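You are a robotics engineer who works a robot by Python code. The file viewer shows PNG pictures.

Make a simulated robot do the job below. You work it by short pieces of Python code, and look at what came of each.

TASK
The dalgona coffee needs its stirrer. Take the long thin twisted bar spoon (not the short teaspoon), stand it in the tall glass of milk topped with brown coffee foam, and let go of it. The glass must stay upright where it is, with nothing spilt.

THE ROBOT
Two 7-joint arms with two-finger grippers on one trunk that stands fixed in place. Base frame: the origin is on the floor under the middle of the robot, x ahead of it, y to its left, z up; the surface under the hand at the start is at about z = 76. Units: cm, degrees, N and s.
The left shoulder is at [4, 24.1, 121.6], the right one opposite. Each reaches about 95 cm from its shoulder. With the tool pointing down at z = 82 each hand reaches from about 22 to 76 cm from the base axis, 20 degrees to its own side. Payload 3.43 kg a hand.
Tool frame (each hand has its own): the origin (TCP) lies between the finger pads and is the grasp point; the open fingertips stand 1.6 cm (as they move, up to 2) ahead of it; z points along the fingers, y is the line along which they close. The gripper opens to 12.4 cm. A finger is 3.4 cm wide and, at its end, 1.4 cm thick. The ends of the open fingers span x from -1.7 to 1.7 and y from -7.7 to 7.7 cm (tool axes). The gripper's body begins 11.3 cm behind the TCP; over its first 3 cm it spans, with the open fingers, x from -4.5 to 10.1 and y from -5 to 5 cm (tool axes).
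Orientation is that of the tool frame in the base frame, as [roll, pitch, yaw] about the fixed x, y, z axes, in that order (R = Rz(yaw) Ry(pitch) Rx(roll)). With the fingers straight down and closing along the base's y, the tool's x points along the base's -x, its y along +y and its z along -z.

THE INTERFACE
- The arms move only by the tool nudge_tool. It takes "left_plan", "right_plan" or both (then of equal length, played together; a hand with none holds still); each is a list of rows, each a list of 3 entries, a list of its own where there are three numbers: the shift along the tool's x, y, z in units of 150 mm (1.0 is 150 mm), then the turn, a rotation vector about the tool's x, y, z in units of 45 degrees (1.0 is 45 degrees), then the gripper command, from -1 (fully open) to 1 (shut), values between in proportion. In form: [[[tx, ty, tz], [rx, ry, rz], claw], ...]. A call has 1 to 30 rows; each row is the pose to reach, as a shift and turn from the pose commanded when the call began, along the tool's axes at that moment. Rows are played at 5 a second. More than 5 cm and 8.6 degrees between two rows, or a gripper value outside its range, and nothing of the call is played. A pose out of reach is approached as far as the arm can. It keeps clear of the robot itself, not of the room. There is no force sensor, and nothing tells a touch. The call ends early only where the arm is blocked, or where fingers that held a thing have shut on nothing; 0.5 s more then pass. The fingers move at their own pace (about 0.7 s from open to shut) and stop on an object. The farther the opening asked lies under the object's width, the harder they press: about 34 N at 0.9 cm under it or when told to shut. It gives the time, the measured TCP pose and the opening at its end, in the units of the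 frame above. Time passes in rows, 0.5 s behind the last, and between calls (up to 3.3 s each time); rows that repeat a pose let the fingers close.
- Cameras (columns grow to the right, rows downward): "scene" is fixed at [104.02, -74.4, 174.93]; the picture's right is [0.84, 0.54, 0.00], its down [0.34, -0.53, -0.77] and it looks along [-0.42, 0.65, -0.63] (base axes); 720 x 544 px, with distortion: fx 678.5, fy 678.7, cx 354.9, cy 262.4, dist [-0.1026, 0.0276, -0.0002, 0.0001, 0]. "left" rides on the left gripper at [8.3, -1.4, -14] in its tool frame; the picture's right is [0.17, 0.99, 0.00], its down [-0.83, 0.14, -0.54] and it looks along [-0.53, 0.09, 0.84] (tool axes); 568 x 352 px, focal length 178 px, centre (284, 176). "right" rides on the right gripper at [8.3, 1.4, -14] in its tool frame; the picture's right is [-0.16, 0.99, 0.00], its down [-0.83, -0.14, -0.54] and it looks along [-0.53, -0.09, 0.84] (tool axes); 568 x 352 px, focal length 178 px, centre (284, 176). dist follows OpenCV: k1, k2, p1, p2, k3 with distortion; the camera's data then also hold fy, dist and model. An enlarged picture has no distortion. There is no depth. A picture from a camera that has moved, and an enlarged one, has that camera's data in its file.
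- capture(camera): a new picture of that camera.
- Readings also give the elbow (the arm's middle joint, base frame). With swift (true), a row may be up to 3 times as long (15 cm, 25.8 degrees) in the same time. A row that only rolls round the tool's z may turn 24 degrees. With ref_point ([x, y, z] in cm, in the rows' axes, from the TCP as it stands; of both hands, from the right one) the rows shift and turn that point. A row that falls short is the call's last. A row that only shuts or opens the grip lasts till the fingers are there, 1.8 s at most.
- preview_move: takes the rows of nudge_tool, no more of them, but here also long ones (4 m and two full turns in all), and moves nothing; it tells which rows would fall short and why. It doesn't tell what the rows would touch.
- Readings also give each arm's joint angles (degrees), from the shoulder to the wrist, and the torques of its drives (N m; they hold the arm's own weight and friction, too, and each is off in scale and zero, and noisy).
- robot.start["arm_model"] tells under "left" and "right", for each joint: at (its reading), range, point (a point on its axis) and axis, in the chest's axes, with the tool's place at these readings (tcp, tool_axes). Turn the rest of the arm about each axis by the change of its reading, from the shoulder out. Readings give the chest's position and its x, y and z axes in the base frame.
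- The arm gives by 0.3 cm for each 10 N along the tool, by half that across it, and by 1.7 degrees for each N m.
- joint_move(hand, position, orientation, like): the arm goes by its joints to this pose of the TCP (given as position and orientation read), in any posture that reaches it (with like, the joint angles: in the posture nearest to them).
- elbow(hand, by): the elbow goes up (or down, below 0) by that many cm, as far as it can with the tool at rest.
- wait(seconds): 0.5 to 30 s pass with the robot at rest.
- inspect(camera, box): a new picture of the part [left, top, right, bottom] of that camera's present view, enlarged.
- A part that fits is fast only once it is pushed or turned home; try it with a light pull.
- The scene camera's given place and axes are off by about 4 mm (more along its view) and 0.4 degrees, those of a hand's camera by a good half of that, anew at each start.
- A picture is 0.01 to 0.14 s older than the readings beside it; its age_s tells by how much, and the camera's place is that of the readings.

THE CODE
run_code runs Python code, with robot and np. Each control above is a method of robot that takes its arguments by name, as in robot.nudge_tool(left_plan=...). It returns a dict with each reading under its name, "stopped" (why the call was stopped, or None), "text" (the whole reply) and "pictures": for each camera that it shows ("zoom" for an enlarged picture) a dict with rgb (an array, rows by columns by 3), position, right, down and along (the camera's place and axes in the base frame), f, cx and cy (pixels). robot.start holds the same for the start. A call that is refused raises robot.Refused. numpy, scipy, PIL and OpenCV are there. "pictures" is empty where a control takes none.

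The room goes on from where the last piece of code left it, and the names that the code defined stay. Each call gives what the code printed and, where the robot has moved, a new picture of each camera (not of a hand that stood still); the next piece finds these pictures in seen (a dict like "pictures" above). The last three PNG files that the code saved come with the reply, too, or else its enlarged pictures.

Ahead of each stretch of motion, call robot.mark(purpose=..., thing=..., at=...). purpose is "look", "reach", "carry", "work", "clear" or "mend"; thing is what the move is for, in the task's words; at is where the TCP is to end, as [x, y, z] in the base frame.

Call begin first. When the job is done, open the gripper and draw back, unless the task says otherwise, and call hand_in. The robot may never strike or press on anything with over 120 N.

Request:
begin()

```text
The code runs in /workdir/runs/start0.
time: 0.0
left_position: [38.31, 16.23, 117.33]
left_orientation: [-180.0, 0.0, -179.9]
left_finger_gap: 12.41
left_joint angles: [115.7, 44.4, -84.3, 119.8, -106.0, 125.5, -145.1]
left_joint torques: [16.36, -1.87, 7.47, -3.68, 0.06, 0.03, 0.02]
left_elbow: [29.51, 47.51, 134.03]
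right_position: [38.1, -16.53, 116.65]
right_orientation: [179.9, -0.1, 179.7]
right_finger_gap: 12.39
right_joint angles: [115.6, 45.2, -85.1, 120.7, -105.6, 124.2, -144.4]
right_joint torques: [18.65, -3.13, 8.62, -3.93, -0.2, -0.01, 0.08]
right_elbow: [29.04, -48.04, 133.67]
chest position: [0.05, -0.06, 121.53]
chest axes: [[1.0, 0.0, 0.0], [0.0, 1.0, 0.0], [0.0, 0.0, 1.0]]
at 0 s; pictures: scene, right, left
```

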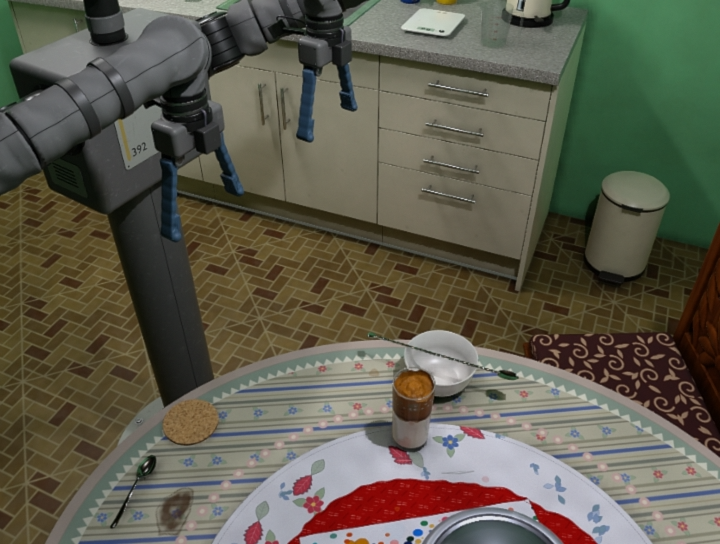

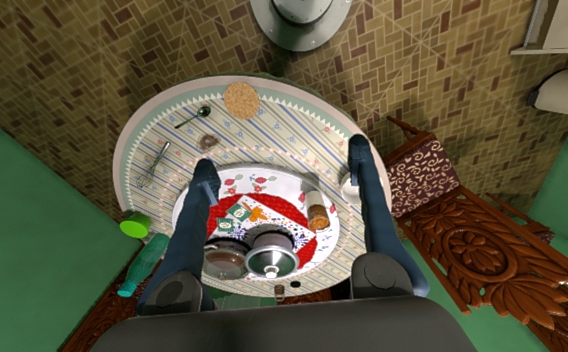

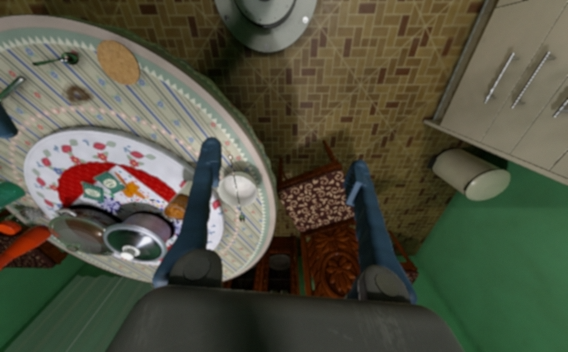

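```python
import numpy as np, cv2
from PIL import Image
S=robot.start
print(S.keys())
for k,v in S['pictures'].items():
    print(k,{a:b for a,b in v.items() if a!='rgb'})
print(S['arm_model'])
z1=robot.inspect(camera='scene',box=[350,310,530,460])
z2=robot.inspect(camera='left',box=[150,140,290,240])
z3=robot.inspect(camera='right',box=[280,155,390,245])
for i,z in enumerate((z1,z2,z3)):
    p=z['pictures']['zoom']; print(p['rgb'].shape,{a:b for a,b in p.items() if a!='rgb'})
```

```text
dict_keys(['stopped', 'text', 'time', 'left_position', 'left_orientation', 'left_finger_gap', 'left_joint angles', 'left_joint torques', 'left_elbow', 'right_position', 'right_orientation', 'right_finger_gap', 'right_joint angles', 'right_joint torques', 'right_elbow', 'chest position', 'chest axes', 'pictures', 'arm_model'])
scene {'position': array([104.02, -74.4 , 174.93]), 'right': array([0.8393, 0.5437, 0.    ]), 'down': array([ 0.345 , -0.5325, -0.7729]), 'along': array([-0.4203,  0.6487, -0.6345]), 'f': 678.5, 'cx': 354.9, 'cy': 262.4, 'fy': 678.7, 'dist': array([-1.026e-01,  2.760e-02, -2.000e-04,  1.000e-04,  0.000e+00]), 'model': 'radial', 'age_s': 0.127}
right {'position': array([ 29.79, -14.98, 130.77]), 'right': array([0.1684, 0.9857, 0.0024]), 'down': array([ 0.8309, -0.1432,  0.5376]), 'along': array([ 0.5304, -0.0885, -0.8432]), 'f': 177.9, 'cx': 284.0, 'cy': 176.0, 'age_s': 0.051}
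left {'position': array([ 30.01,  14.85, 131.13]), 'right': array([-1.675e-01,  9.858e-01, -5.000e-04]), 'down': array([0.83  , 0.1413, 0.5396]), 'along': array([ 0.5319,  0.09  , -0.842 ]), 'f': 177.9, 'cx': 284.0, 'cy': 176.0, 'age_s': 0.038}
{'left': {'at': [115.72, 44.43, -84.27, 119.76, -105.98, 125.52, -145.1], 'range': [[-66.0, 170.0], [-23.0, 147.0], [-147.0, 147.0], [2.0, 144.0], [-164.0, 164.0], [-164.0, 164.0], [-172.0, 172.0]], 'point': [[4.0, 16.83, 0.0], [4.0, 24.12, 0.0], [11.07, 31.82, 3.41], [29.39, 47.55, 12.58], [34.04, 38.07, 16.01], [38.29, 16.26, 20.23], [38.29, 16.25, 14.73]], 'axis': [[0.0, -1.0, 0.0], [-0.434, 0.0, 0.9009], [-0.6434, -0.7, -0.3099], [0.4947, -0.0713, -0.8661], [-0.1878, 0.9643, -0.1866], [0.4945, 0.7116, 0.4992], [0.0002, 0.0012, 1.0]], 'slides': [False, False, False, False, False, False, False], 'tcp': [38.28, 16.23, -4.27], 'tool_axes': [[-1.0, -0.0015, 0.0002], [-0.0015, 1.0, -0.0012], [-0.0002, -0.0012, -1.0]]}, 'right': {'at': [115.59, 45.17, -85.11, 120.73, -105.64, 124.15, -144.37], 'range': [[-66.0, 170.0], [-23.0, 147.0], [-147.0, 147.0], [2.0, 144.0], [-164.0, 164.0], [-164.0, 164.0], [-172.0, 172.0]], 'point': [[4.0, -16.84, 0.0], [4.0, -24.13, 0.0], [10.99, -31.92, 3.35], [29.16, -47.91, 12.35], [33.87, -38.4, 15.62], [38.19, -16.54, 19.53], [38.19, -16.53, 14.03]], 'axis': [[0.0, -1.0, 0.0], [0.432, 0.0, -0.9019], [0.6358, -0.7092, 0.3046], [-0.4849, -0.0601, 0.8725], [0.1912, 0.9662, 0.1728], [-0.5028, 0.7063, -0.4983], [-0.0006, 0.0022, -1.0]], 'slides': [False, False, False, False, False, False, False], 'tcp': [38.18, -16.49, -4.97], 'tool_axes': [[-1.0, 0.0027, 0.0006], [0.0027, 1.0, 0.0022], [-0.0006, 0.0022, -1.0]]}}
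(546, 720, 3) {'position': array([104.02, -74.4 , 174.93]), 'right': array([0.8393, 0.5437, 0.    ]), 'down': array([ 0.345 , -0.5325, -0.7729]), 'along': array([-0.4203,  0.6487, -0.6345]), 'f': 2422.4, 'cx': 51.3, 'cy': -170.0, 'age_s': 0.127}
(352, 568, 3) {'position': array([ 30.01,  14.85, 131.13]), 'right': array([-1.675e-01,  9.858e-01, -5.000e-04]), 'down': array([0.83  , 0.1413, 0.5396]), 'along': array([ 0.5319,  0.09  , -0.842 ]), 'f': 626.3, 'cx': 509.3, 'cy': 126.7, 'age_s': 0.038}
(352, 568, 3) {'position': array([ 29.79, -14.98, 130.77]), 'right': array([0.1684, 0.9857, 0.0024]), 'down': array([ 0.8309, -0.1432,  0.5376]), 'along': array([ 0.5304, -0.0885, -0.8432]), 'f': 695.9, 'cx': 84.5, 'cy': 82.1, 'age_s': 0.051}
at 0 s; pictures: 002_zoom.png, 003_zoom.png, 004_zoom.png
```

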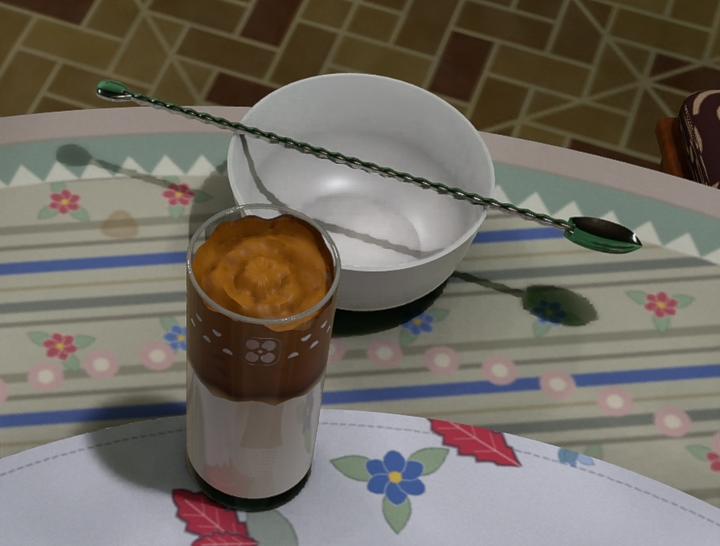

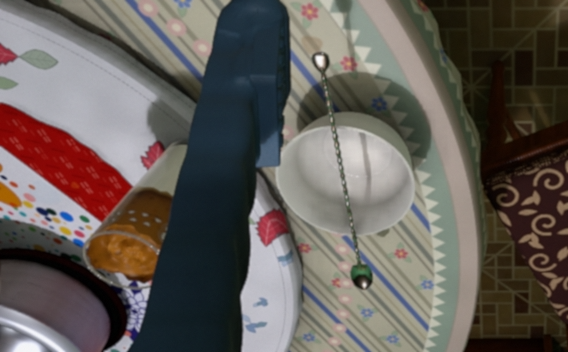

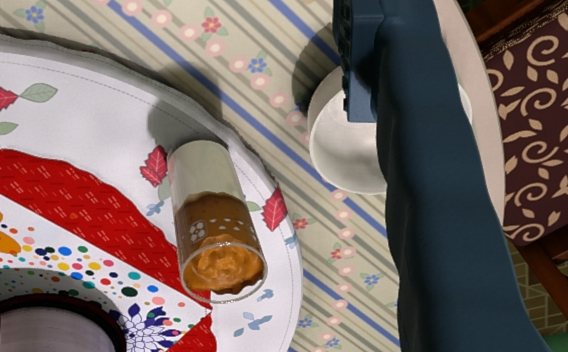

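```python
from scipy.spatial.transform import Rotation as Rot
from scipy.optimize import least_squares
def ray(p,u,v):
    if 'dist' in p:
        K=np.array([[p['f'],0,p['cx']],[0,p['fy'],p['cy']],[0,0,1]])
        x,y=cv2.undistortPoints(np.array([[[u,v]]],float),K,np.array(p['dist']))[0,0]
    else:
        x,y=(u-p['cx'])/p['f'],(v-p['cy'])/p['f']
    d=x*np.array(p['right'])+y*np.array(p['down'])+np.array(p['along'])
    return np.array(p['position']),d/np.linalg.norm(d)
def tri(*rs):
    A=np.zeros((3,3));b=np.zeros(3)
    for o,d in rs:
        M=np.eye(3)-np.outer(d,d);A+=M;b+=M@o
    X=np.linalg.solve(A,b)
    return X.round(2),[round(float(np.linalg.norm(np.cross(X-o,d))),2) for o,d in rs]
def onz(r,z):
    o,d=r; return o+d*(z-o[2])/d[2]
def proj(p,X):
    X=np.atleast_2d(X)-np.array(p['position'])
    x=X@p['right']/(X@p['along']);y=X@p['down']/(X@p['along'])
    if 'dist' in p:
        k=p['dist'];r2=x*x+y*y;s=1+k[0]*r2+k[1]*r2*r2;x=x*s;y=y*s
    return np.c_[x*p['f']+p['cx'],y*p['f']+p['cy']]
ps,pl,pr=[z['pictures']['zoom'] for z in (z1,z2,z3)]
print('knob',tri(ray(ps,112,91),ray(pl,321,61)))
print('neck',tri(ray(ps,568,227),ray(pl,359,264)))
print('tip',tri(ray(ps,641,245),ray(pl,363,290)))
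print('rim c',tri(ray(ps,264,263),ray(pr,224,272)))
print('bowl c',tri(ray(ps,361,172),ray(pl,345,180)))
print('base c',tri(ray(ps,250,467),ray(pr,199,163)))
za=robot.inspect(camera='scene',box=[365,360,485,455])
zb=robot.inspect(camera='right',box=[285,180,365,240])
zc=robot.inspect(camera='left',box=[195,155,295,230])
```

```text
knob (array([57.15,  3.14, 82.51]), [0.41, 0.41])
neck (array([81.33,  7.38, 82.4 ]), [0.52, 0.52])
tip (array([84.94,  8.  , 82.7 ]), [0.49, 0.49])
rim c (array([ 73.57, -10.79,  92.57]), [0.41, 0.41])
bowl c (array([70.63,  5.52, 81.81]), [0.6, 0.6])
base c (array([ 73.91, -10.94,  78.42]), [0.26, 0.26])
at 0 s; pictures: 005_zoom.png, 006_zoom.png, 007_zoom.png
```

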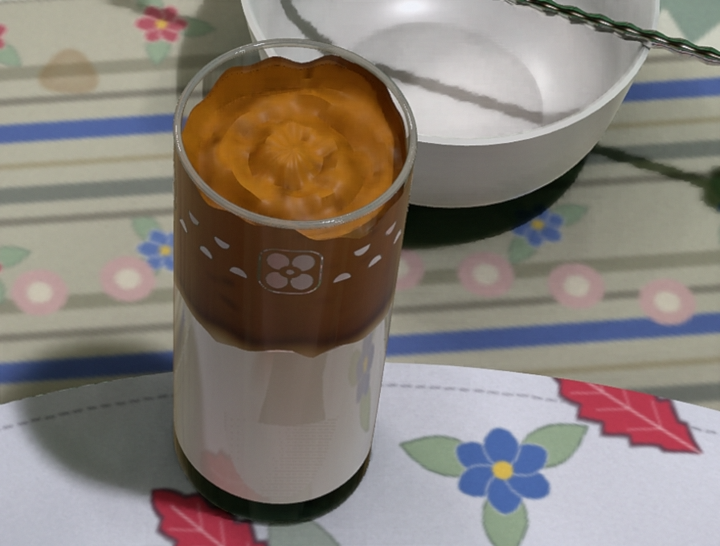

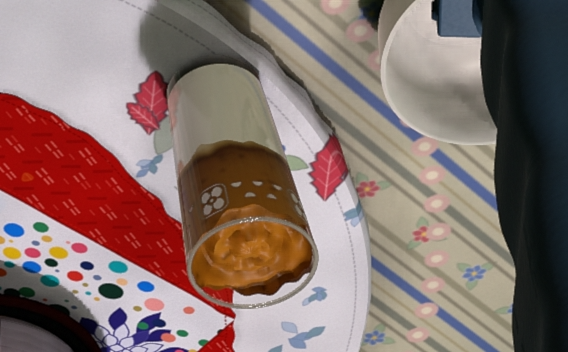

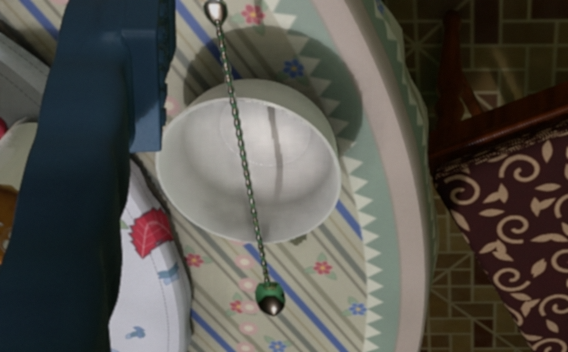

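```python
zd=robot.inspect(camera='right',box=[170,150,400,310])
ze=robot.inspect(camera='left',box=[30,120,310,300])
zf=robot.inspect(camera='scene',box=[330,290,720,544])
```

```text
at 0 s; pictures: 008_zoom.png, 009_zoom.png, 010_zoom.png
```

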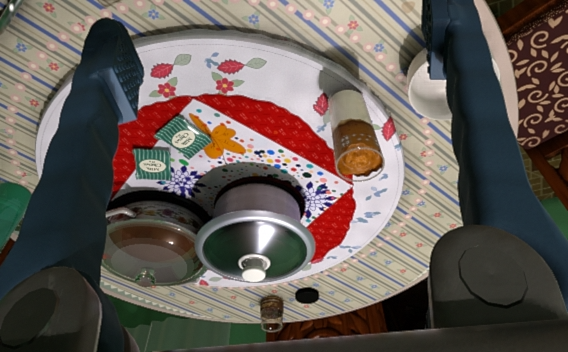

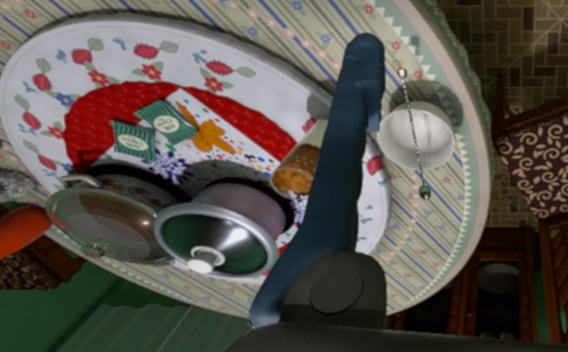

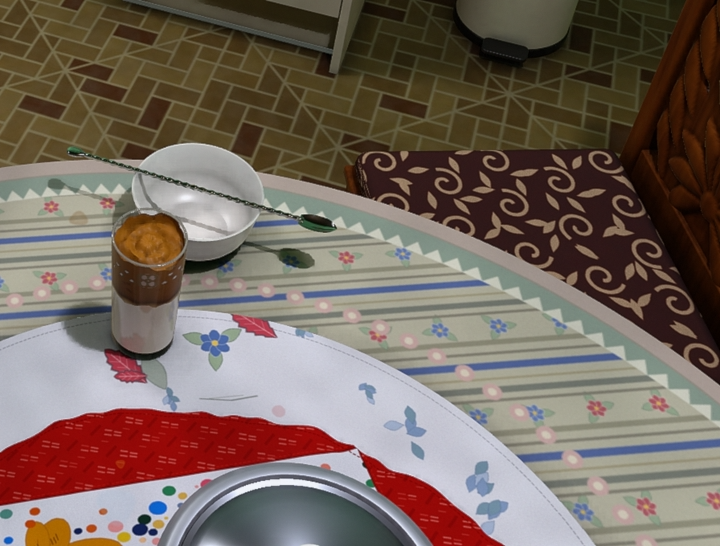

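```python
AM=S['arm_model']; chest=np.array(S['chest position'])
def fk(h,q):
    m=AM[h]; T=np.eye(4); pts=[]
    for i in range(7):
        a=np.array(m['axis'][i]);a/=np.linalg.norm(a);p=np.array(m['point'][i])
        pts.append(T[:3,:3]@p+T[:3,3]+chest)
        R=Rot.from_rotvec(a*np.radians(q[i]-m['at'][i])).as_matrix()
        M=np.eye(4);M[:3,:3]=R;M[:3,3]=p-R@p;T=T@M
    return T[:3,:3]@np.array(m['tcp'])+T[:3,3]+chest,T[:3,:3]@np.array(m['tool_axes']).T,pts
def ik(h,P,R,q0):
    rg=np.array(AM[h]['range'])
    def f(q):
        p,r,_=fk(h,q)
        return np.r_[p-P,np.degrees(Rot.from_matrix(r@R.T).as_rotvec())*.5,(q-q0)*0.01]
    s=least_squares(f,np.clip(q0,rg[:,0]+2.1,rg[:,1]-2.1),bounds=(rg[:,0]+2,rg[:,1]-2))
    return s.x,np.linalg.norm(s.fun[:6])
Rz=lambda a:Rot.from_euler('z',a,degrees=True).as_matrix()
Ry=lambda a:Rot.from_euler('y',a,degrees=True).as_matrix()
Rdown=np.diag([-1.,1,-1])
def slerp(R0,R1,t): return R0@Rot.from_rotvec(Rot.from_matrix(R0.T@R1).as_rotvec()*t).as_matrix()
def track(h,ways,q):
    out=[]
    P0,R0,_=fk(h,q)
    for P,R in ways:
        e=0
        for t in np.linspace(0,1,9)[1:]:
            q,ee=ik(h,P0+(P-P0)*t,slerp(R0,R,t),q);e=max(e,ee)
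        out.append((q.round(0),round(e,2)));P0,R0=P,R
    return out
np.set_printoptions(suppress=True,precision=2,linewidth=150)
for h,yaws in (('left',(110,135)),('right',(-110,-135))):
  for th in (20,35):
    for yw in yaws:
        Rg=Rz(10)@Ry(-th)@Rdown
        Ru=Rz(yw)@Ry(90-th)@Rdown
        G=np.array([60.5,3.7,82.5])
        print(h,th,yw)
        for o in track(h,[(G,Rg),(G+[0,0,10],Rg),(np.array([73.6,-10.8,120]),Ru),(np.array([73.6,-10.8,103]),Ru)],np.array(S[h+'_joint angles'])): print('   ',o)
pd_,pe_,pf_=[z['pictures']['zoom'] for z in (zd,ze,zf)]
print('pot knob',tri(ray(pd_,254,273),ray(pe_,201,265)))
```

```text
left 20 110
    (array([  79.,   17., -100.,   86., -147.,   88., -119.]), np.float64(0.0))
    (array([  88.,   19.,  -97.,   92., -141.,   96., -123.]), np.float64(0.0))
    (array([  74.,    6.,  -40.,   61., -114.,   70.,  -54.]), np.float64(0.01))
    (array([  59.,    6.,  -39.,   59., -111.,   62.,  -67.]), np.float64(0.0))
left 20 135
    (array([  79.,   17., -100.,   86., -147.,   88., -119.]), np.float64(0.0))
    (array([  88.,   19.,  -97.,   92., -141.,   96., -123.]), np.float64(0.0))
    (array([  66.,    4.,  -38.,   82., -157.,   71.,  -15.]), np.float64(0.01))
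    (array([  48.,    4.,  -39.,   81., -156.,   54.,  -18.]), np.float64(0.0))
left 35 110
    (array([  83.,   16., -111.,   95., -162.,   87., -100.]), np.float64(0.01))
    (array([  93.,   18., -108.,  101., -155.,   93., -105.]), np.float64(0.0))
    (array([  85.,    4.,  -49.,   51., -117.,   82.,  -55.]), np.float64(0.01))
    (array([  69.,    6.,  -50.,   55., -118.,   70.,  -58.]), np.float64(0.0))
left 35 135
    (array([  83.,   16., -111.,   95., -162.,   87., -100.]), np.float64(0.01))
    (array([  93.,   18., -108.,  101., -155.,   93., -105.]), np.float64(0.0))
    (array([  79.,    5.,  -48.,   72., -149.,   82.,  -15.]), np.float64(0.01))
    (array([  62.,    6.,  -50.,   75., -153.,   68.,  -14.]), np.float64(0.0))
right 20 -110
    (array([  79.,   10., -100.,   81., -142.,   81., -134.]), np.float64(0.0))
    (array([  88.,   12.,  -97.,   86., -136.,   89., -138.]), np.float64(0.0))
    (array([ 74.,  30., -43.,  64., -94.,  79., -70.]), np.float64(0.01))
    (array([ 59.,  29., -42.,  62., -91.,  72., -83.]), np.float64(0.0))
right 20 -135
    (array([  79.,   10., -100.,   81., -142.,   81., -134.]), np.float64(0.0))
    (array([  88.,   12.,  -97.,   86., -136.,   89., -138.]), np.float64(0.0))
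    (array([  63.,   31.,  -35.,   90., -129.,   68.,  -25.]), np.float64(0.01))
    (array([  45.,   30.,  -34.,   89., -126.,   52.,  -33.]), np.float64(0.0))
right 35 -110
    (array([  78.,   13., -105.,   92., -162.,   78., -117.]), np.float64(0.0))
    (array([  87.,   15., -101.,   98., -154.,   85., -121.]), np.float64(0.0))
    (array([  83.,   27.,  -49.,   58., -107.,   93.,  -70.]), np.float64(0.01))
    (array([  66.,   28.,  -47.,   62., -106.,   81.,  -74.]), np.float64(0.0))
right 35 -135
    (array([  78.,   13., -105.,   92., -162.,   78., -117.]), np.float64(0.0))
    (array([  87.,   15., -101.,   98., -154.,   85., -121.]), np.float64(0.0))
    (array([  74.,   29.,  -41.,   82., -134.,   86.,  -30.]), np.float64(0.01))
    (array([  55.,   29.,  -40.,   86., -135.,   71.,  -31.]), np.float64(0.0))
pot knob (array([ 98.64, -31.73,  92.05]), [0.14, 0.14])
at 0 s; pictures: none, as the robot has not moved
```

```python
def pose(r): return np.array(r['left_position']),Rot.from_euler('xyz',r['left_orientation'],degrees=True).as_matrix()
claw=lambda w:float(np.clip(1-2*w/12.4,-1,1))
def rows_of(P0,R0,traj):
    return [[(R0.T@(P-P0)/15).tolist(),(np.degrees(Rot.from_matrix(R0.T@R).as_rotvec())/45).tolist(),claw(w)] for P,R,w in traj]
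def steps(P0,R0,traj):
    a=[(P0,R0,0)]+list(traj)
    return max(np.linalg.norm(a[i+1][0]-a[i][0]) for i in range(len(traj))),max(np.degrees(Rot.from_matrix(a[i][1].T@a[i+1][1]).magnitude()) for i in range(len(traj)))
ease=lambda t:t*t*(3-2*t)
P0,R0=pose(S)
th=25
Rg=Rz(10)@Ry(-th)@Rdown
G=np.array([60.5,3.7,82.5])
Pp=G-Rg[:,2]*8
n=15;traj=[]
C1=Pp-Rg[:,2]*10
for i in range(1,n+1):
    s=ease(i/n)
    traj.append(((1-s)**2*P0+2*s*(1-s)*C1+s*s*Pp,slerp(R0,Rg,s),12.4+(4.5-12.4)*s))
print(steps(P0,R0,traj))
rows=rows_of(P0,R0,traj)
pv=robot.preview_move(left_plan=rows);print(pv['text'])
```

```text
(np.float64(3.9962329793452835), np.float64(2.682001594695624))
every row is in reach
at 0 s; pictures: scene
```

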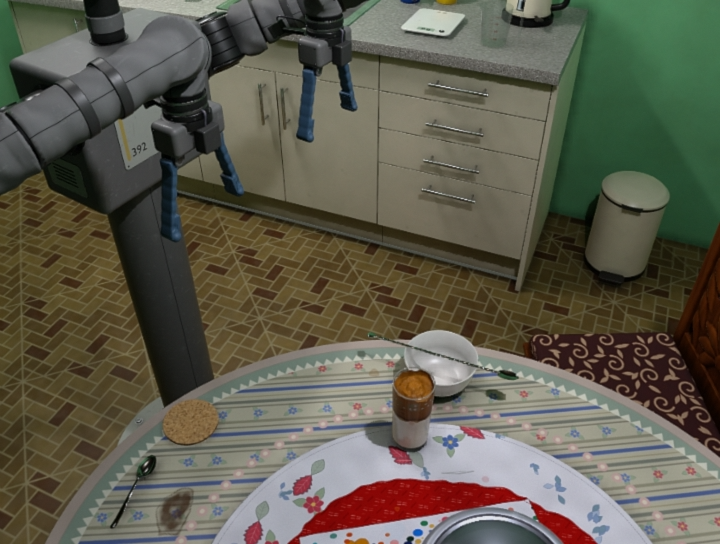

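```python
robot.mark(purpose='reach',thing='long twisted bar spoon',at=G.tolist())
r=robot.nudge_tool(left_plan=rows);print(r['text']);print(Pp)
```

```text
time: 3.6
left_position: [57.3, 3.0, 89.72]
left_orientation: [-179.9, 24.8, -170.1]
left_finger_gap: 4.58
left_joint angles: [88.1, 18.7, -103.0, 100.2, -148.0, 94.5, -111.0]
left_joint torques: [23.16, 0.78, 8.54, 0.03, -0.33, -0.18, 0.02]
left_elbow: [39.81, 32.87, 119.7]
right_position: [38.1, -16.52, 116.65]
right_orientation: [179.9, -0.1, 179.7]
right_finger_gap: 12.39
right_joint angles: [115.6, 45.2, -85.1, 120.7, -105.6, 124.2, -144.4]
right_joint torques: [18.53, -2.18, 8.53, -3.01, -0.23, 0.06, 0.03]
right_elbow: [29.04, -48.04, 133.67]
left joints allow a turn about the tool's z of: [90.0, -290.0]
chest position: [0.05, -0.06, 121.53]
chest axes: [[1.0, 0.0, 0.0], [0.0, 1.0, 0.0], [0.0, 0.0, 1.0]]
[57.17  3.11 89.75]
at 4 s; pictures: scene, left
```

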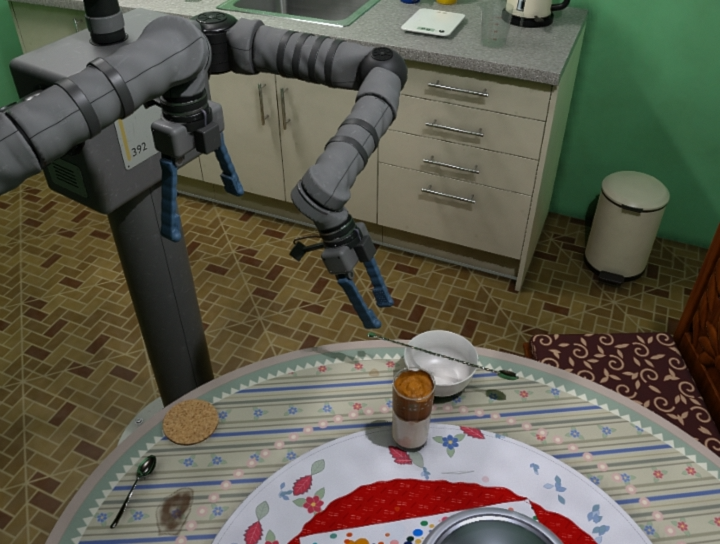

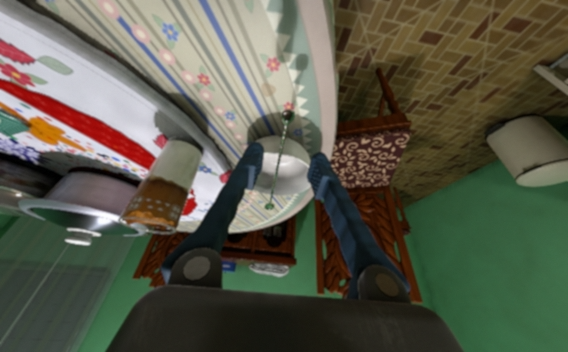

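```python
a1=robot.inspect(camera='left',box=[215,100,355,220])['pictures']['zoom']
a2=robot.inspect(camera='left',box=[100,130,230,245])['pictures']['zoom']
a3=robot.inspect(camera='scene',box=[320,270,440,360])['pictures']['zoom']
for p in (a1,a2,a3): print({a:b for a,b in p.items() if a!='rgb'})
print(proj(a1,[[57.15,3.14,82.51],[81.33,7.38,82.4],G,pose(r)[0]]))
print(proj(a3,[[57.15,3.14,82.51],G,pose(r)[0]]))
```

```text
{'position': array([44.32, -0.45, 98.92]), 'right': array([-0.32,  0.95, -0.07]), 'down': array([0.5 , 0.23, 0.84]), 'along': array([ 0.81,  0.23, -0.54]), 'f': 521.9, 'cx': 281.1, 'cy': 222.9, 'age_s': 0.025}
{'position': array([44.32, -0.45, 98.92]), 'right': array([-0.32,  0.95, -0.07]), 'down': array([0.5 , 0.23, 0.84]), 'along': array([ 0.81,  0.23, -0.54]), 'f': 544.6, 'cx': 648.2, 'cy': 140.8, 'age_s': 0.025}
{'position': array([104.02, -74.4 , 174.93]), 'right': array([0.84, 0.54, 0.  ]), 'down': array([ 0.34, -0.53, -0.77]), 'along': array([-0.42,  0.65, -0.63]), 'f': 4058.5, 'cx': 209.0, 'cy': -42.6, 'age_s': 0.114}
[[293.43  51.95]
 [240.33 303.43]
 [279.78 113.65]
 [274.36 207.09]]
[[297.98 398.18]
 [397.82 429.29]
 [303.01 236.62]]
at 4 s; pictures: 015_zoom.png, 016_zoom.png, 017_zoom.png
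```

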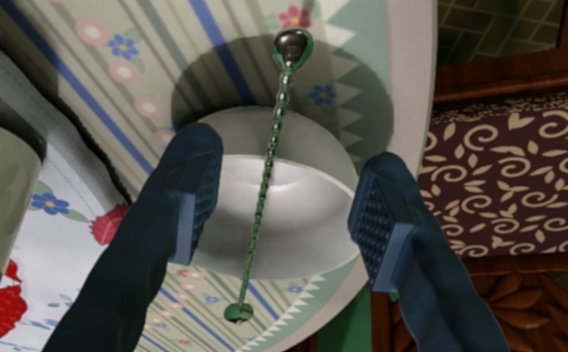

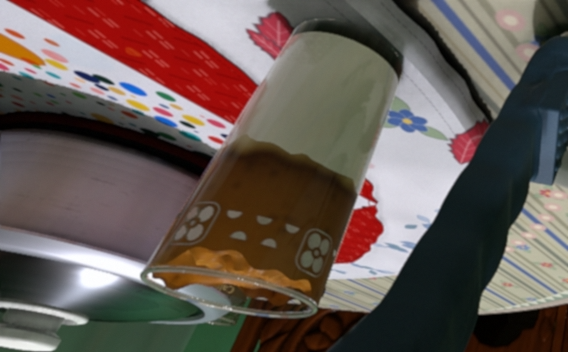

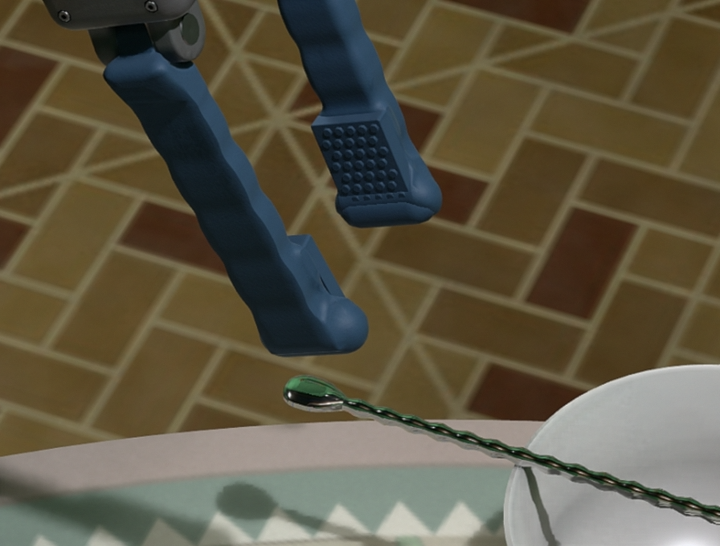

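```python
pa,pb,pc=[z['pictures']['zoom'] for z in (za,zb,zc)]
def adj(p,e):
    q=dict(p);B=np.c_[p['right'],p['down'],p['along']]
    B2=B@Rot.from_rotvec(np.radians(e[3:])).as_matrix()
    q['position']=np.array(p['position'])+B@e[:3];q['right'],q['down'],q['along']=B2.T
    return q
P1,R1=pose(r)
pts={'knob':[('s',ps,112,91),('l',pl,321,61),('l',a1,293,47),('s',a3,311,393)],
 'neck':[('s',ps,568,227),('l',pl,359,264),('l',a1,240,304)],
 'cross':[('s',a3,521,455),('l',pc,232,97),('l',a1,270,157)]}
grim=[('s',pa,[(174,130),(290,40),(416,140),(300,226),(210,66),(380,70),(380,203),(210,195)]),
      ('r',pb,[(188,262),(250,217),(318,258),(255,307),(205,233),(298,229),(300,290),(208,295)]),
      ('l',a2,[(142,274),(318,309),(232,277),(228,310)])]
brim=[('s',ps,[(228,165),(355,73),(495,180),(365,270)]),('l',pc,[(157,165),(250,98),(340,175),(255,243)]),('l',a1,[(240,155),(320,172),(270,279),(330,273)])]
def cams(x): return {'s':x[0:6],'l':x[6:12],'r':x[12:18]}
def circ_res(p,uv,c,rad):
    t=np.linspace(0,2*np.pi,721);Q=proj(p,c+rad*np.c_[np.cos(t),np.sin(t),0*t]);o=[]
    for w in uv:
        d=np.linalg.norm(Q[:-1]-w,axis=1);i=d.argmin();tt=Q[i+1]-Q[i];tt/=np.linalg.norm(tt);dd=np.array(w)-Q[i];o.append(tt[0]*dd[1]-tt[1]*dd[0])
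    return np.array(o)
def res(x):
    E=cams(x);o=[x[0:6]/[.4,.4,.7,.4,.4,.4],x[6:12]/.23,x[12:18]/.23]
    for i,(k,ob) in enumerate(pts.items()):
        for c,p,u,v in ob:o.append((proj(adj(p,E[c]),x[18+3*i:21+3*i])[0]-[u,v])/2)
    for c,p,uv in grim:o.append(circ_res(adj(p,E[c]),uv,x[27:30],x[30])/2)
    for c,p,uv in brim:o.append(circ_res(adj(p,E[c]),uv,x[31:34],x[34])/2)
    o.append((proj(adj(a3,E['s']),P1)[0]-[329,219])/8)
    return np.concatenate(o)
x0=np.r_[np.zeros(18),57.15,3.14,82.5,81.3,7.4,82.4,64.4,4.4,82.4,73.6,-10.8,92.6,3.4,70.6,5.5,82,6.6]
sol=least_squares(res,x0,diff_step=None);x=sol.x
print(sol.cost,len(sol.fun));print(x[:18].reshape(3,6));print(x[18:27].reshape(3,3));print(x[27:31],x[31:35])
print(np.sqrt(np.diag(np.linalg.inv(sol.jac.T@sol.jac)))[18:])
E=cams(x)
print('tip',tri(ray(adj(ps,E['s']),641,245),ray(adj(pl,E['l']),363,290)))
print('knob neck',tri(ray(adj(a3,E['s']),345,404),ray(adj(a1,E['l']),288,73)))
# glass base
def rb(y): return np.r_[circ_res(adj(pa,E['s']),[(272,524),(215,507),(330,507),(370,455)],np.r_[x[27:29],y[0]],y[1]),circ_res(adj(a2,E['l']),[(320,19),(360,27),(398,52)],np.r_[x[27:29],y[0]],y[1])]
s2=least_squares(rb,[78,3]);print(s2.x,s2.fun)
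```

```text
13.466115512059169 72
[[ 0.12 -0.12  0.45 -0.15 -0.48 -0.08]
 [-0.24 -0.19 -0.12 -0.28  0.14  0.09]
 [ 0.14  0.03  0.02  0.    0.08 -0.06]]
[[56.77  2.78 82.61]
 [80.83  7.06 82.71]
 [63.56  4.07 82.5 ]]
[ 73.1  -10.96  92.83   3.34] [70.24  5.27 82.41  6.78]
[0.17 0.2  0.24 0.22 0.24 0.24 0.17 0.21 0.23 0.18 0.17 0.17 0.02 0.18 0.22 0.22 0.05]
tip (array([84.37,  7.65, 83.  ]), [0.04, 0.04])
knob neck (array([57.94,  2.97, 82.68]), [0.06, 0.06])
[78.69  2.94] [ 0.37  0.97 -2.95  0.84 -1.03  0.24  2.73]
at 4 s; pictures: none, as the robot has not moved
```

```python
G=np.array([60.15,3.4,82.62])
P0,R0=pose(r)
n=7;traj=[(P0+(G-P0)*ease(i/n),slerp(R0,Rg,ease(i/n)),4.5+(2.6-4.5)*ease(i/n)) for i in range(1,n+1)]
traj+=[(G,Rg,0)]
robot.mark(purpose='reach',thing='long twisted bar spoon',at=G.tolist())
r=robot.nudge_tool(left_plan=rows_of(P0,R0,traj));print(r['text'])
b1=robot.inspect(camera='left',box=[215,110,355,230])['pictures']['zoom']
b2=robot.inspect(camera='scene',box=[350,290,530,430])['pictures']['zoom']
```

```text
time: 6.3
left_position: [60.08, 3.48, 82.67]
left_orientation: [-179.8, 25.1, -170.0]
left_finger_gap: 0.0
left_joint angles: [81.9, 16.4, -106.1, 90.6, -149.6, 85.7, -110.0]
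left_joint torques: [24.2, -0.62, 9.1, 0.39, -0.44, -0.03, 0.02]
left_elbow: [39.4, 31.44, 115.59]
right_position: [38.1, -16.53, 116.65]
right_orientation: [179.9, -0.1, 179.7]
right_finger_gap: 12.39
right_joint angles: [115.6, 45.2, -85.1, 120.7, -105.6, 124.2, -144.4]
right_joint torques: [18.54, -2.94, 7.65, -3.97, -0.12, 0.03, -0.03]
right_elbow: [29.04, -48.04, 133.67]
left joints allow a turn about the tool's z of: [90.0, -290.0]
chest position: [0.05, -0.06, 121.53]
chest axes: [[1.0, 0.0, 0.0], [0.0, 1.0, 0.0], [0.0, 0.0, 1.0]]
at 6 s; pictures: scene, left, 019_zoom.png, 020_zoom.png
```

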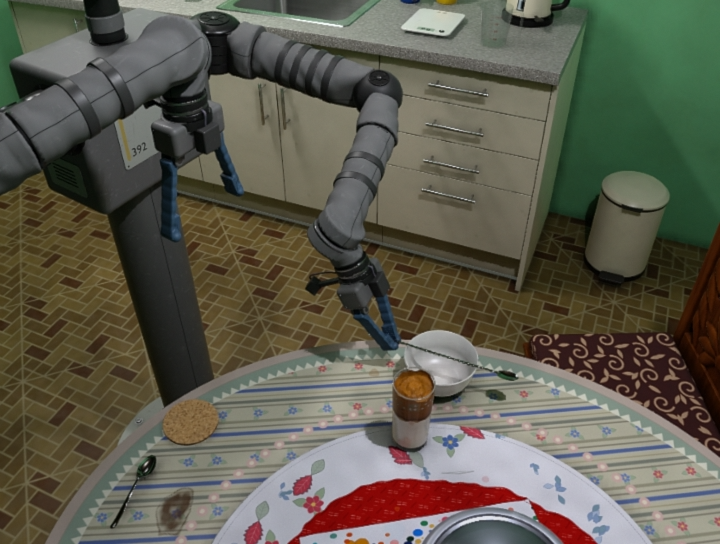

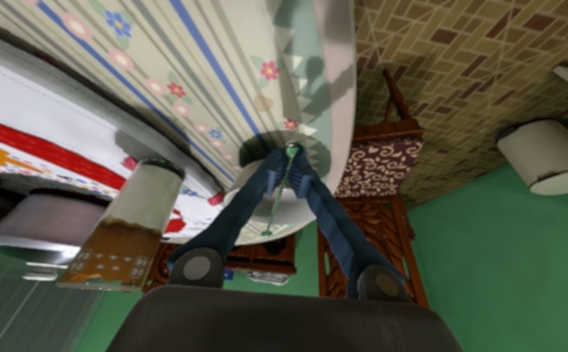

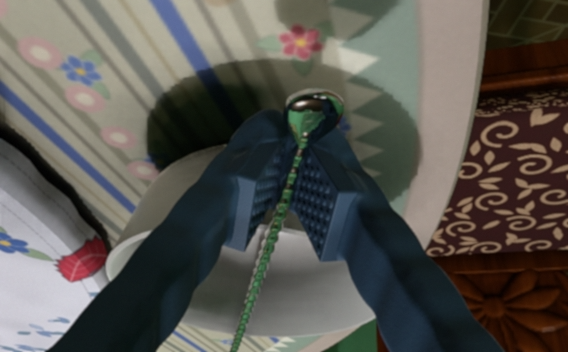

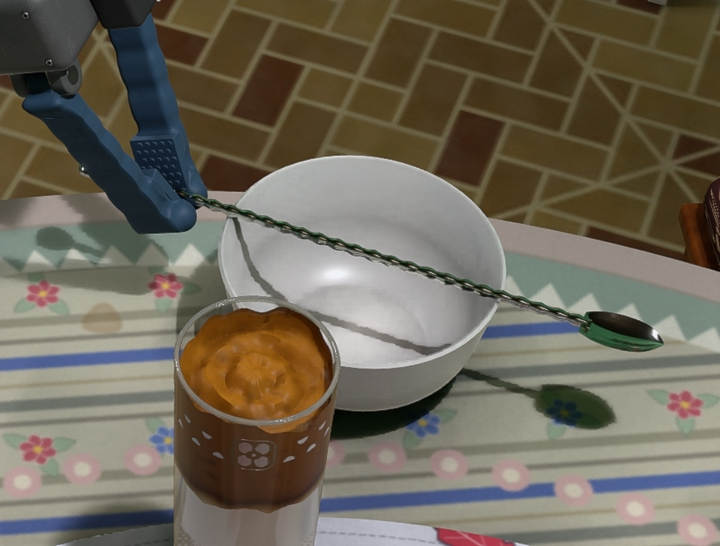

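```python
c1=robot.inspect(camera='left',box=[255,138,325,200])['pictures']['zoom']
c2=robot.inspect(camera='scene',box=[365,315,425,360])['pictures']['zoom']
c3=robot.inspect(camera='right',box=[300,130,400,210])['pictures']['zoom']
P1,R1=pose(r)
for p,c in ((c1,'l'),(c2,'s'),(c3,'r')):
    print(proj(adj(p,E[c]),[P1,P1+R1@[1.2,0,0],P1+R1@[-1.2,0,0],P1+R1@[0,0,1],P1+R1@[0,0,2],x[18:21]]))
print(proj(adj(b2,E['s']),[x[21:24],[84.37,7.65,83]]))
```

```text
[[256.87 190.44]
 [270.02 125.45]
 [244.71 250.52]
 [256.13 159.69]
 [255.46 131.79]
 [288.63  48.87]]
[[286.65 297.66]
 [221.33 300.61]
 [352.65 294.68]
 [310.16 345.73]
 [333.51 393.48]
 [ 83.75 244.09]]
[[320.64 154.92]
 [316.15 138.6 ]
 [325.12 171.17]
 [316.83 153.67]
 [313.14 152.46]
 [312.48 114.05]]
[[584.61 321.11]
 [662.46 340.92]]
at 6 s; pictures: 022_zoom.png, 023_zoom.png, 024_zoom.png
```

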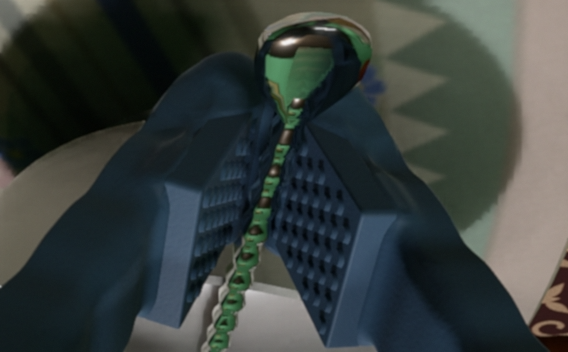

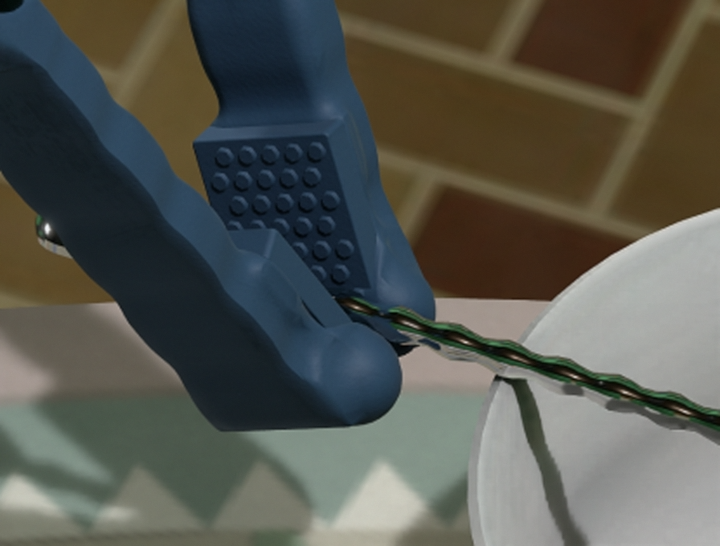

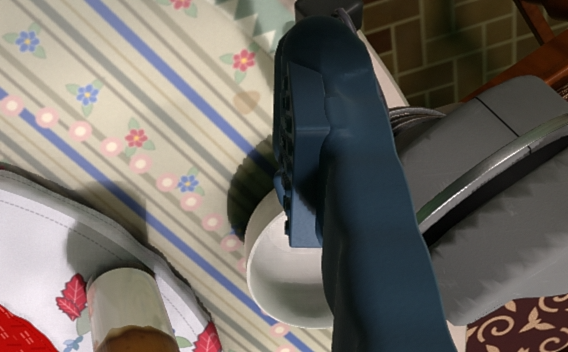

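```python
C1=adj(c1,E['l']);C2=adj(c2,E['s'])
T=lambda X:(R1.T@(np.array(X)-P1)).round(2)
for nm,a,b in (('+y top +x',(362,213),(195,142)),('+y top -x',(328,345),(330,135)),('+y bot -x',(275,240),(370,290)),('-y top -x',(180,327),(274,230)),('knob',(312,62),(92,232))):
    X,e=tri(ray(C1,*a),ray(C2,*b));print(nm,T(X),e)
def plane(p,a,b):
    o,d1=ray(p,*a);_,d2=ray(p,*b);n=np.cross(d1,d2);return o,n/np.linalg.norm(n)
def hit(rr,pl_):
    o,d=rr;return o+d*((pl_[0]-o)@pl_[1])/(d@pl_[1])
PL=plane(C1,(291,125),(217,345))
for uv in ((340,300),(430,330),(520,358),(715,420)): print(T(hit(ray(C2,*uv),PL)),hit(ray(C2,*uv),PL))
im=c1['rgb'].astype(float)/255
Image.fromarray((np.clip(im*2.2,0,1)**0.75*255).astype('uint8')[20:350,130:430]).resize((900,990),Image.BICUBIC).save('c1.png')
im=c2['rgb'].astype(float)/255
Image.fromarray((np.clip(im*1.8,0,1)**0.75*255).astype('uint8')[100:450,170:540]).resize((925,875),Image.BICUBIC).save('c2.png')
```

```text
+y top +x [ 1.23  1.22 -2.25] [0.01, 0.01]
+y top -x [-1.2   1.27 -2.19] [0.01, 0.01]
+y bot -x [-1.15  0.51  0.35] [0.0, 0.0]
-y top -x [-1.17 -1.   -2.23] [0.03, 0.03]
knob [ 3.02  0.18 -1.44] [0.05, 0.05]
[-0.81  0.15  0.21] [60.87  3.77 82.82]
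[-2.15  0.14  0.89] [62.35  4.02 82.77]
[-3.51  0.12  1.52] [63.83  4.26 82.78]
[-6.4   0.09  2.89] [66.99  4.78 82.77]
at 6 s; pictures: c1.png, c2.png
```

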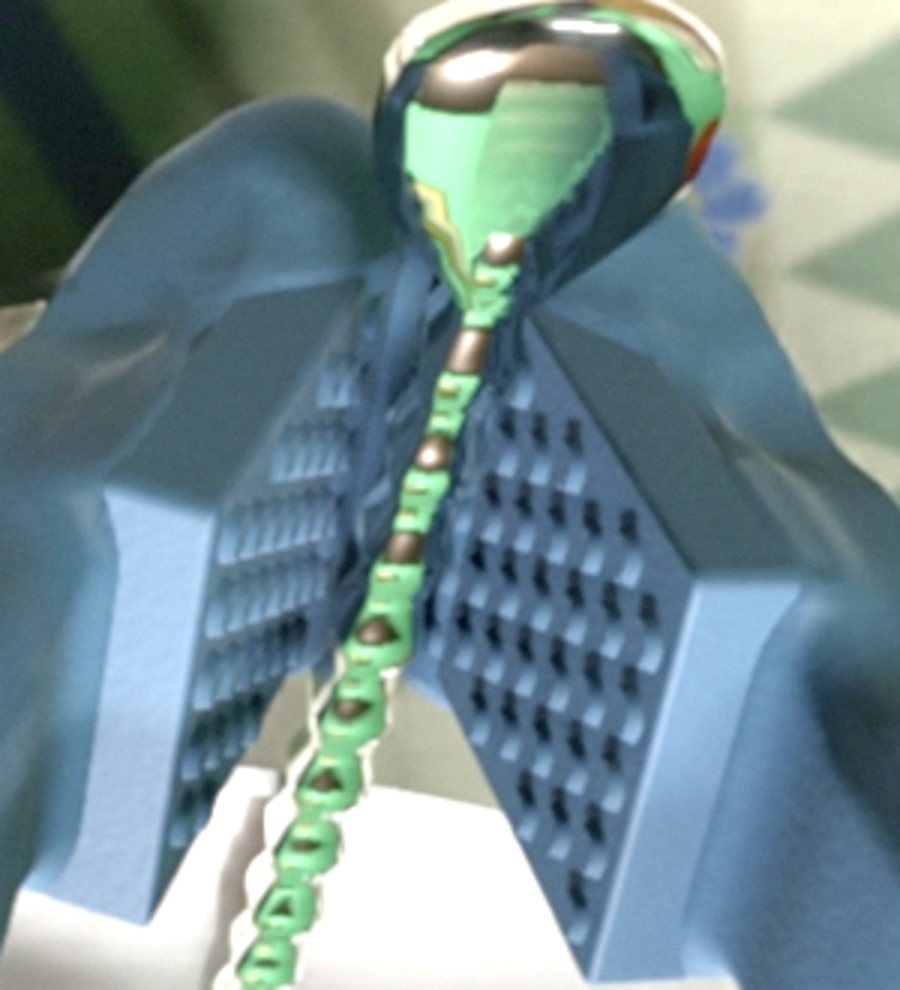

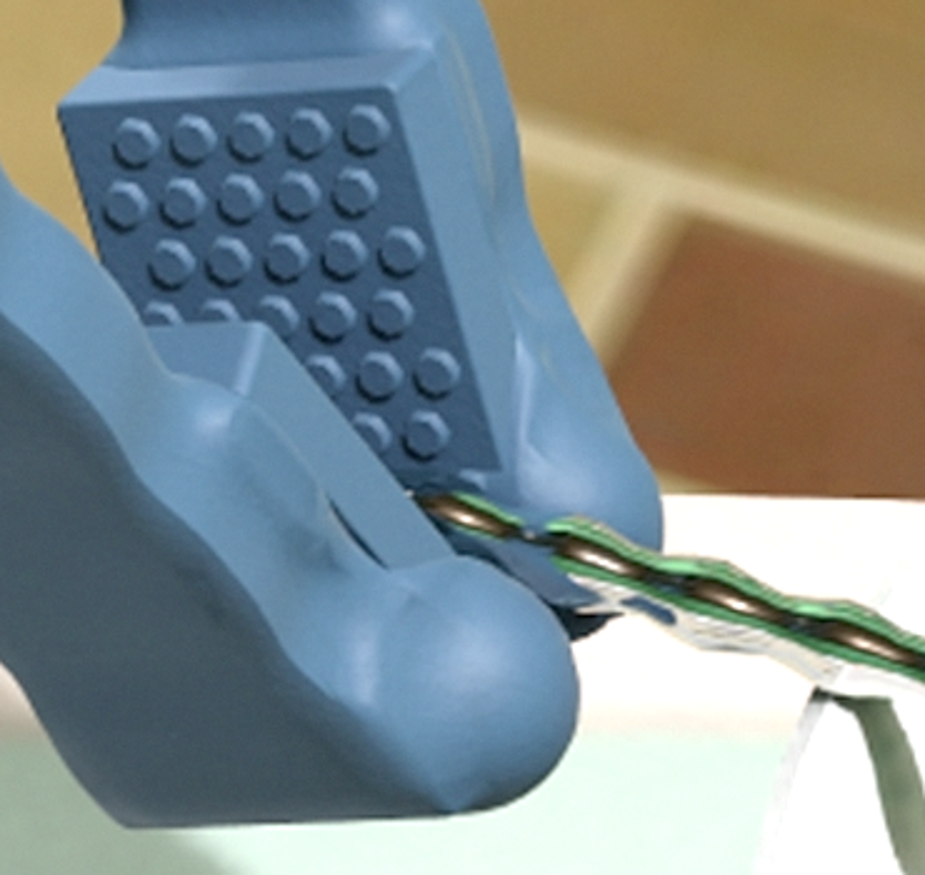

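```python
P0,R0=G,Rg
L1=G+[0,0,2.5]
n=4;traj=[(P0+(L1-P0)*ease(i/n),Rg,0) for i in range(1,n+1)]
robot.mark(purpose='carry',thing='long twisted bar spoon',at=L1.tolist())
r=robot.nudge_tool(left_plan=rows_of(P0,R0,traj));print(r['text'])
d1=robot.inspect(camera='left',box=[215,125,355,245])['pictures']['zoom']
d2=robot.inspect(camera='scene',box=[350,290,530,430])['pictures']['zoom']
print(proj(adj(d2,E['s']),np.array([x[21:24],[84.37,7.65,83]])+[0,0,2.5]))
```

```text
time: 7.8
left_position: [59.88, 3.61, 85.15]
left_orientation: [-179.8, 25.1, -170.0]
left_finger_gap: 0.0
left_joint angles: [84.6, 17.1, -105.6, 92.6, -148.0, 87.4, -110.7]
left_joint torques: [23.9, 0.54, 9.5, 0.61, -0.38, -0.02, 0.04]
left_elbow: [39.47, 32.1, 117.33]
right_position: [38.1, -16.53, 116.65]
right_orientation: [179.9, -0.1, 179.7]
right_finger_gap: 12.39
right_joint angles: [115.6, 45.2, -85.1, 120.7, -105.6, 124.2, -144.4]
right_joint torques: [18.6, -2.37, 8.5, -3.73, -0.19, 0.12, -0.05]
right_elbow: [29.04, -48.04, 133.67]
left joints allow a turn about the tool's z of: [90.0, -290.0]
chest position: [0.05, -0.06, 121.53]
chest axes: [[1.0, 0.0, 0.0], [0.0, 1.0, 0.0], [0.0, 0.0, 1.0]]
[[591.82 284.54]
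 [670.81 304.2 ]]
at 8 s; pictures: scene, left, 026_zoom.png, 027_zoom.png
```

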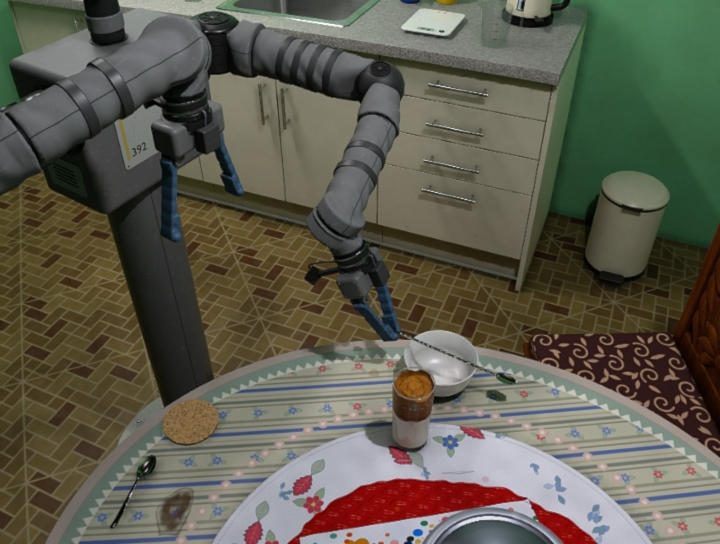

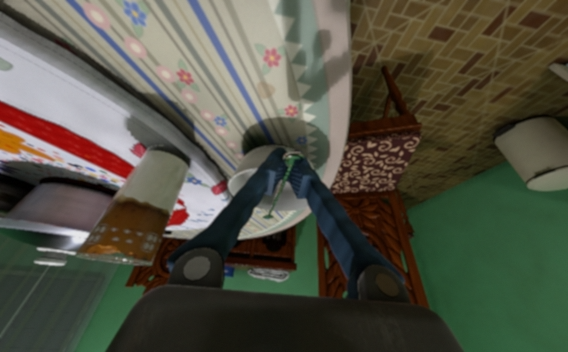

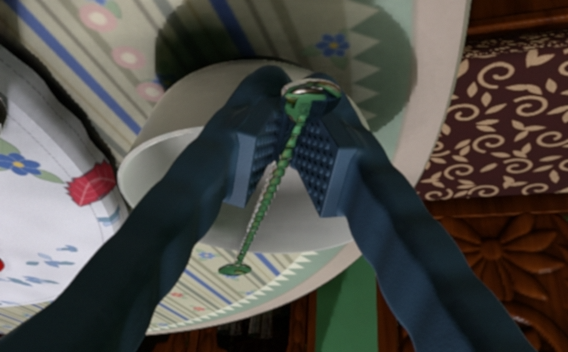

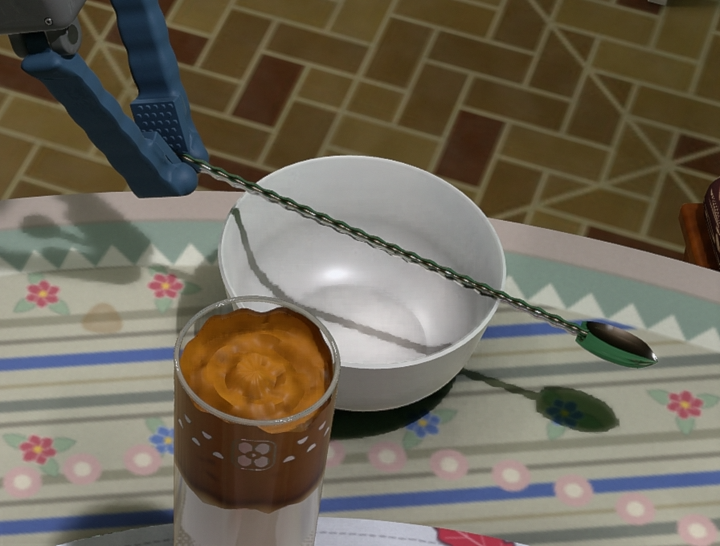

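```python
def save(p,name,crop=None,g=1.8,k=2):
    im=p['rgb'].astype(float)/255
    im=(np.clip(im*g,0,1)**0.75*255).astype('uint8')
    if crop: im=im[crop[1]:crop[3],crop[0]:crop[2]]
    Image.fromarray(im).resize((im.shape[1]*k,im.shape[0]*k),Image.BICUBIC).save(name)
e1=robot.inspect(camera='right',box=[180,150,240,215])['pictures']['zoom']
save(a3,'f1.png',(240,100,460,370),k=4)
save(a1,'f2.png',(140,110,440,310),g=2.6,k=4)
save(e1,'f3.png',(130,0,430,352),g=2.6,k=3)
```

```text
at 8 s; pictures: f1.png, f2.png, f3.png
```

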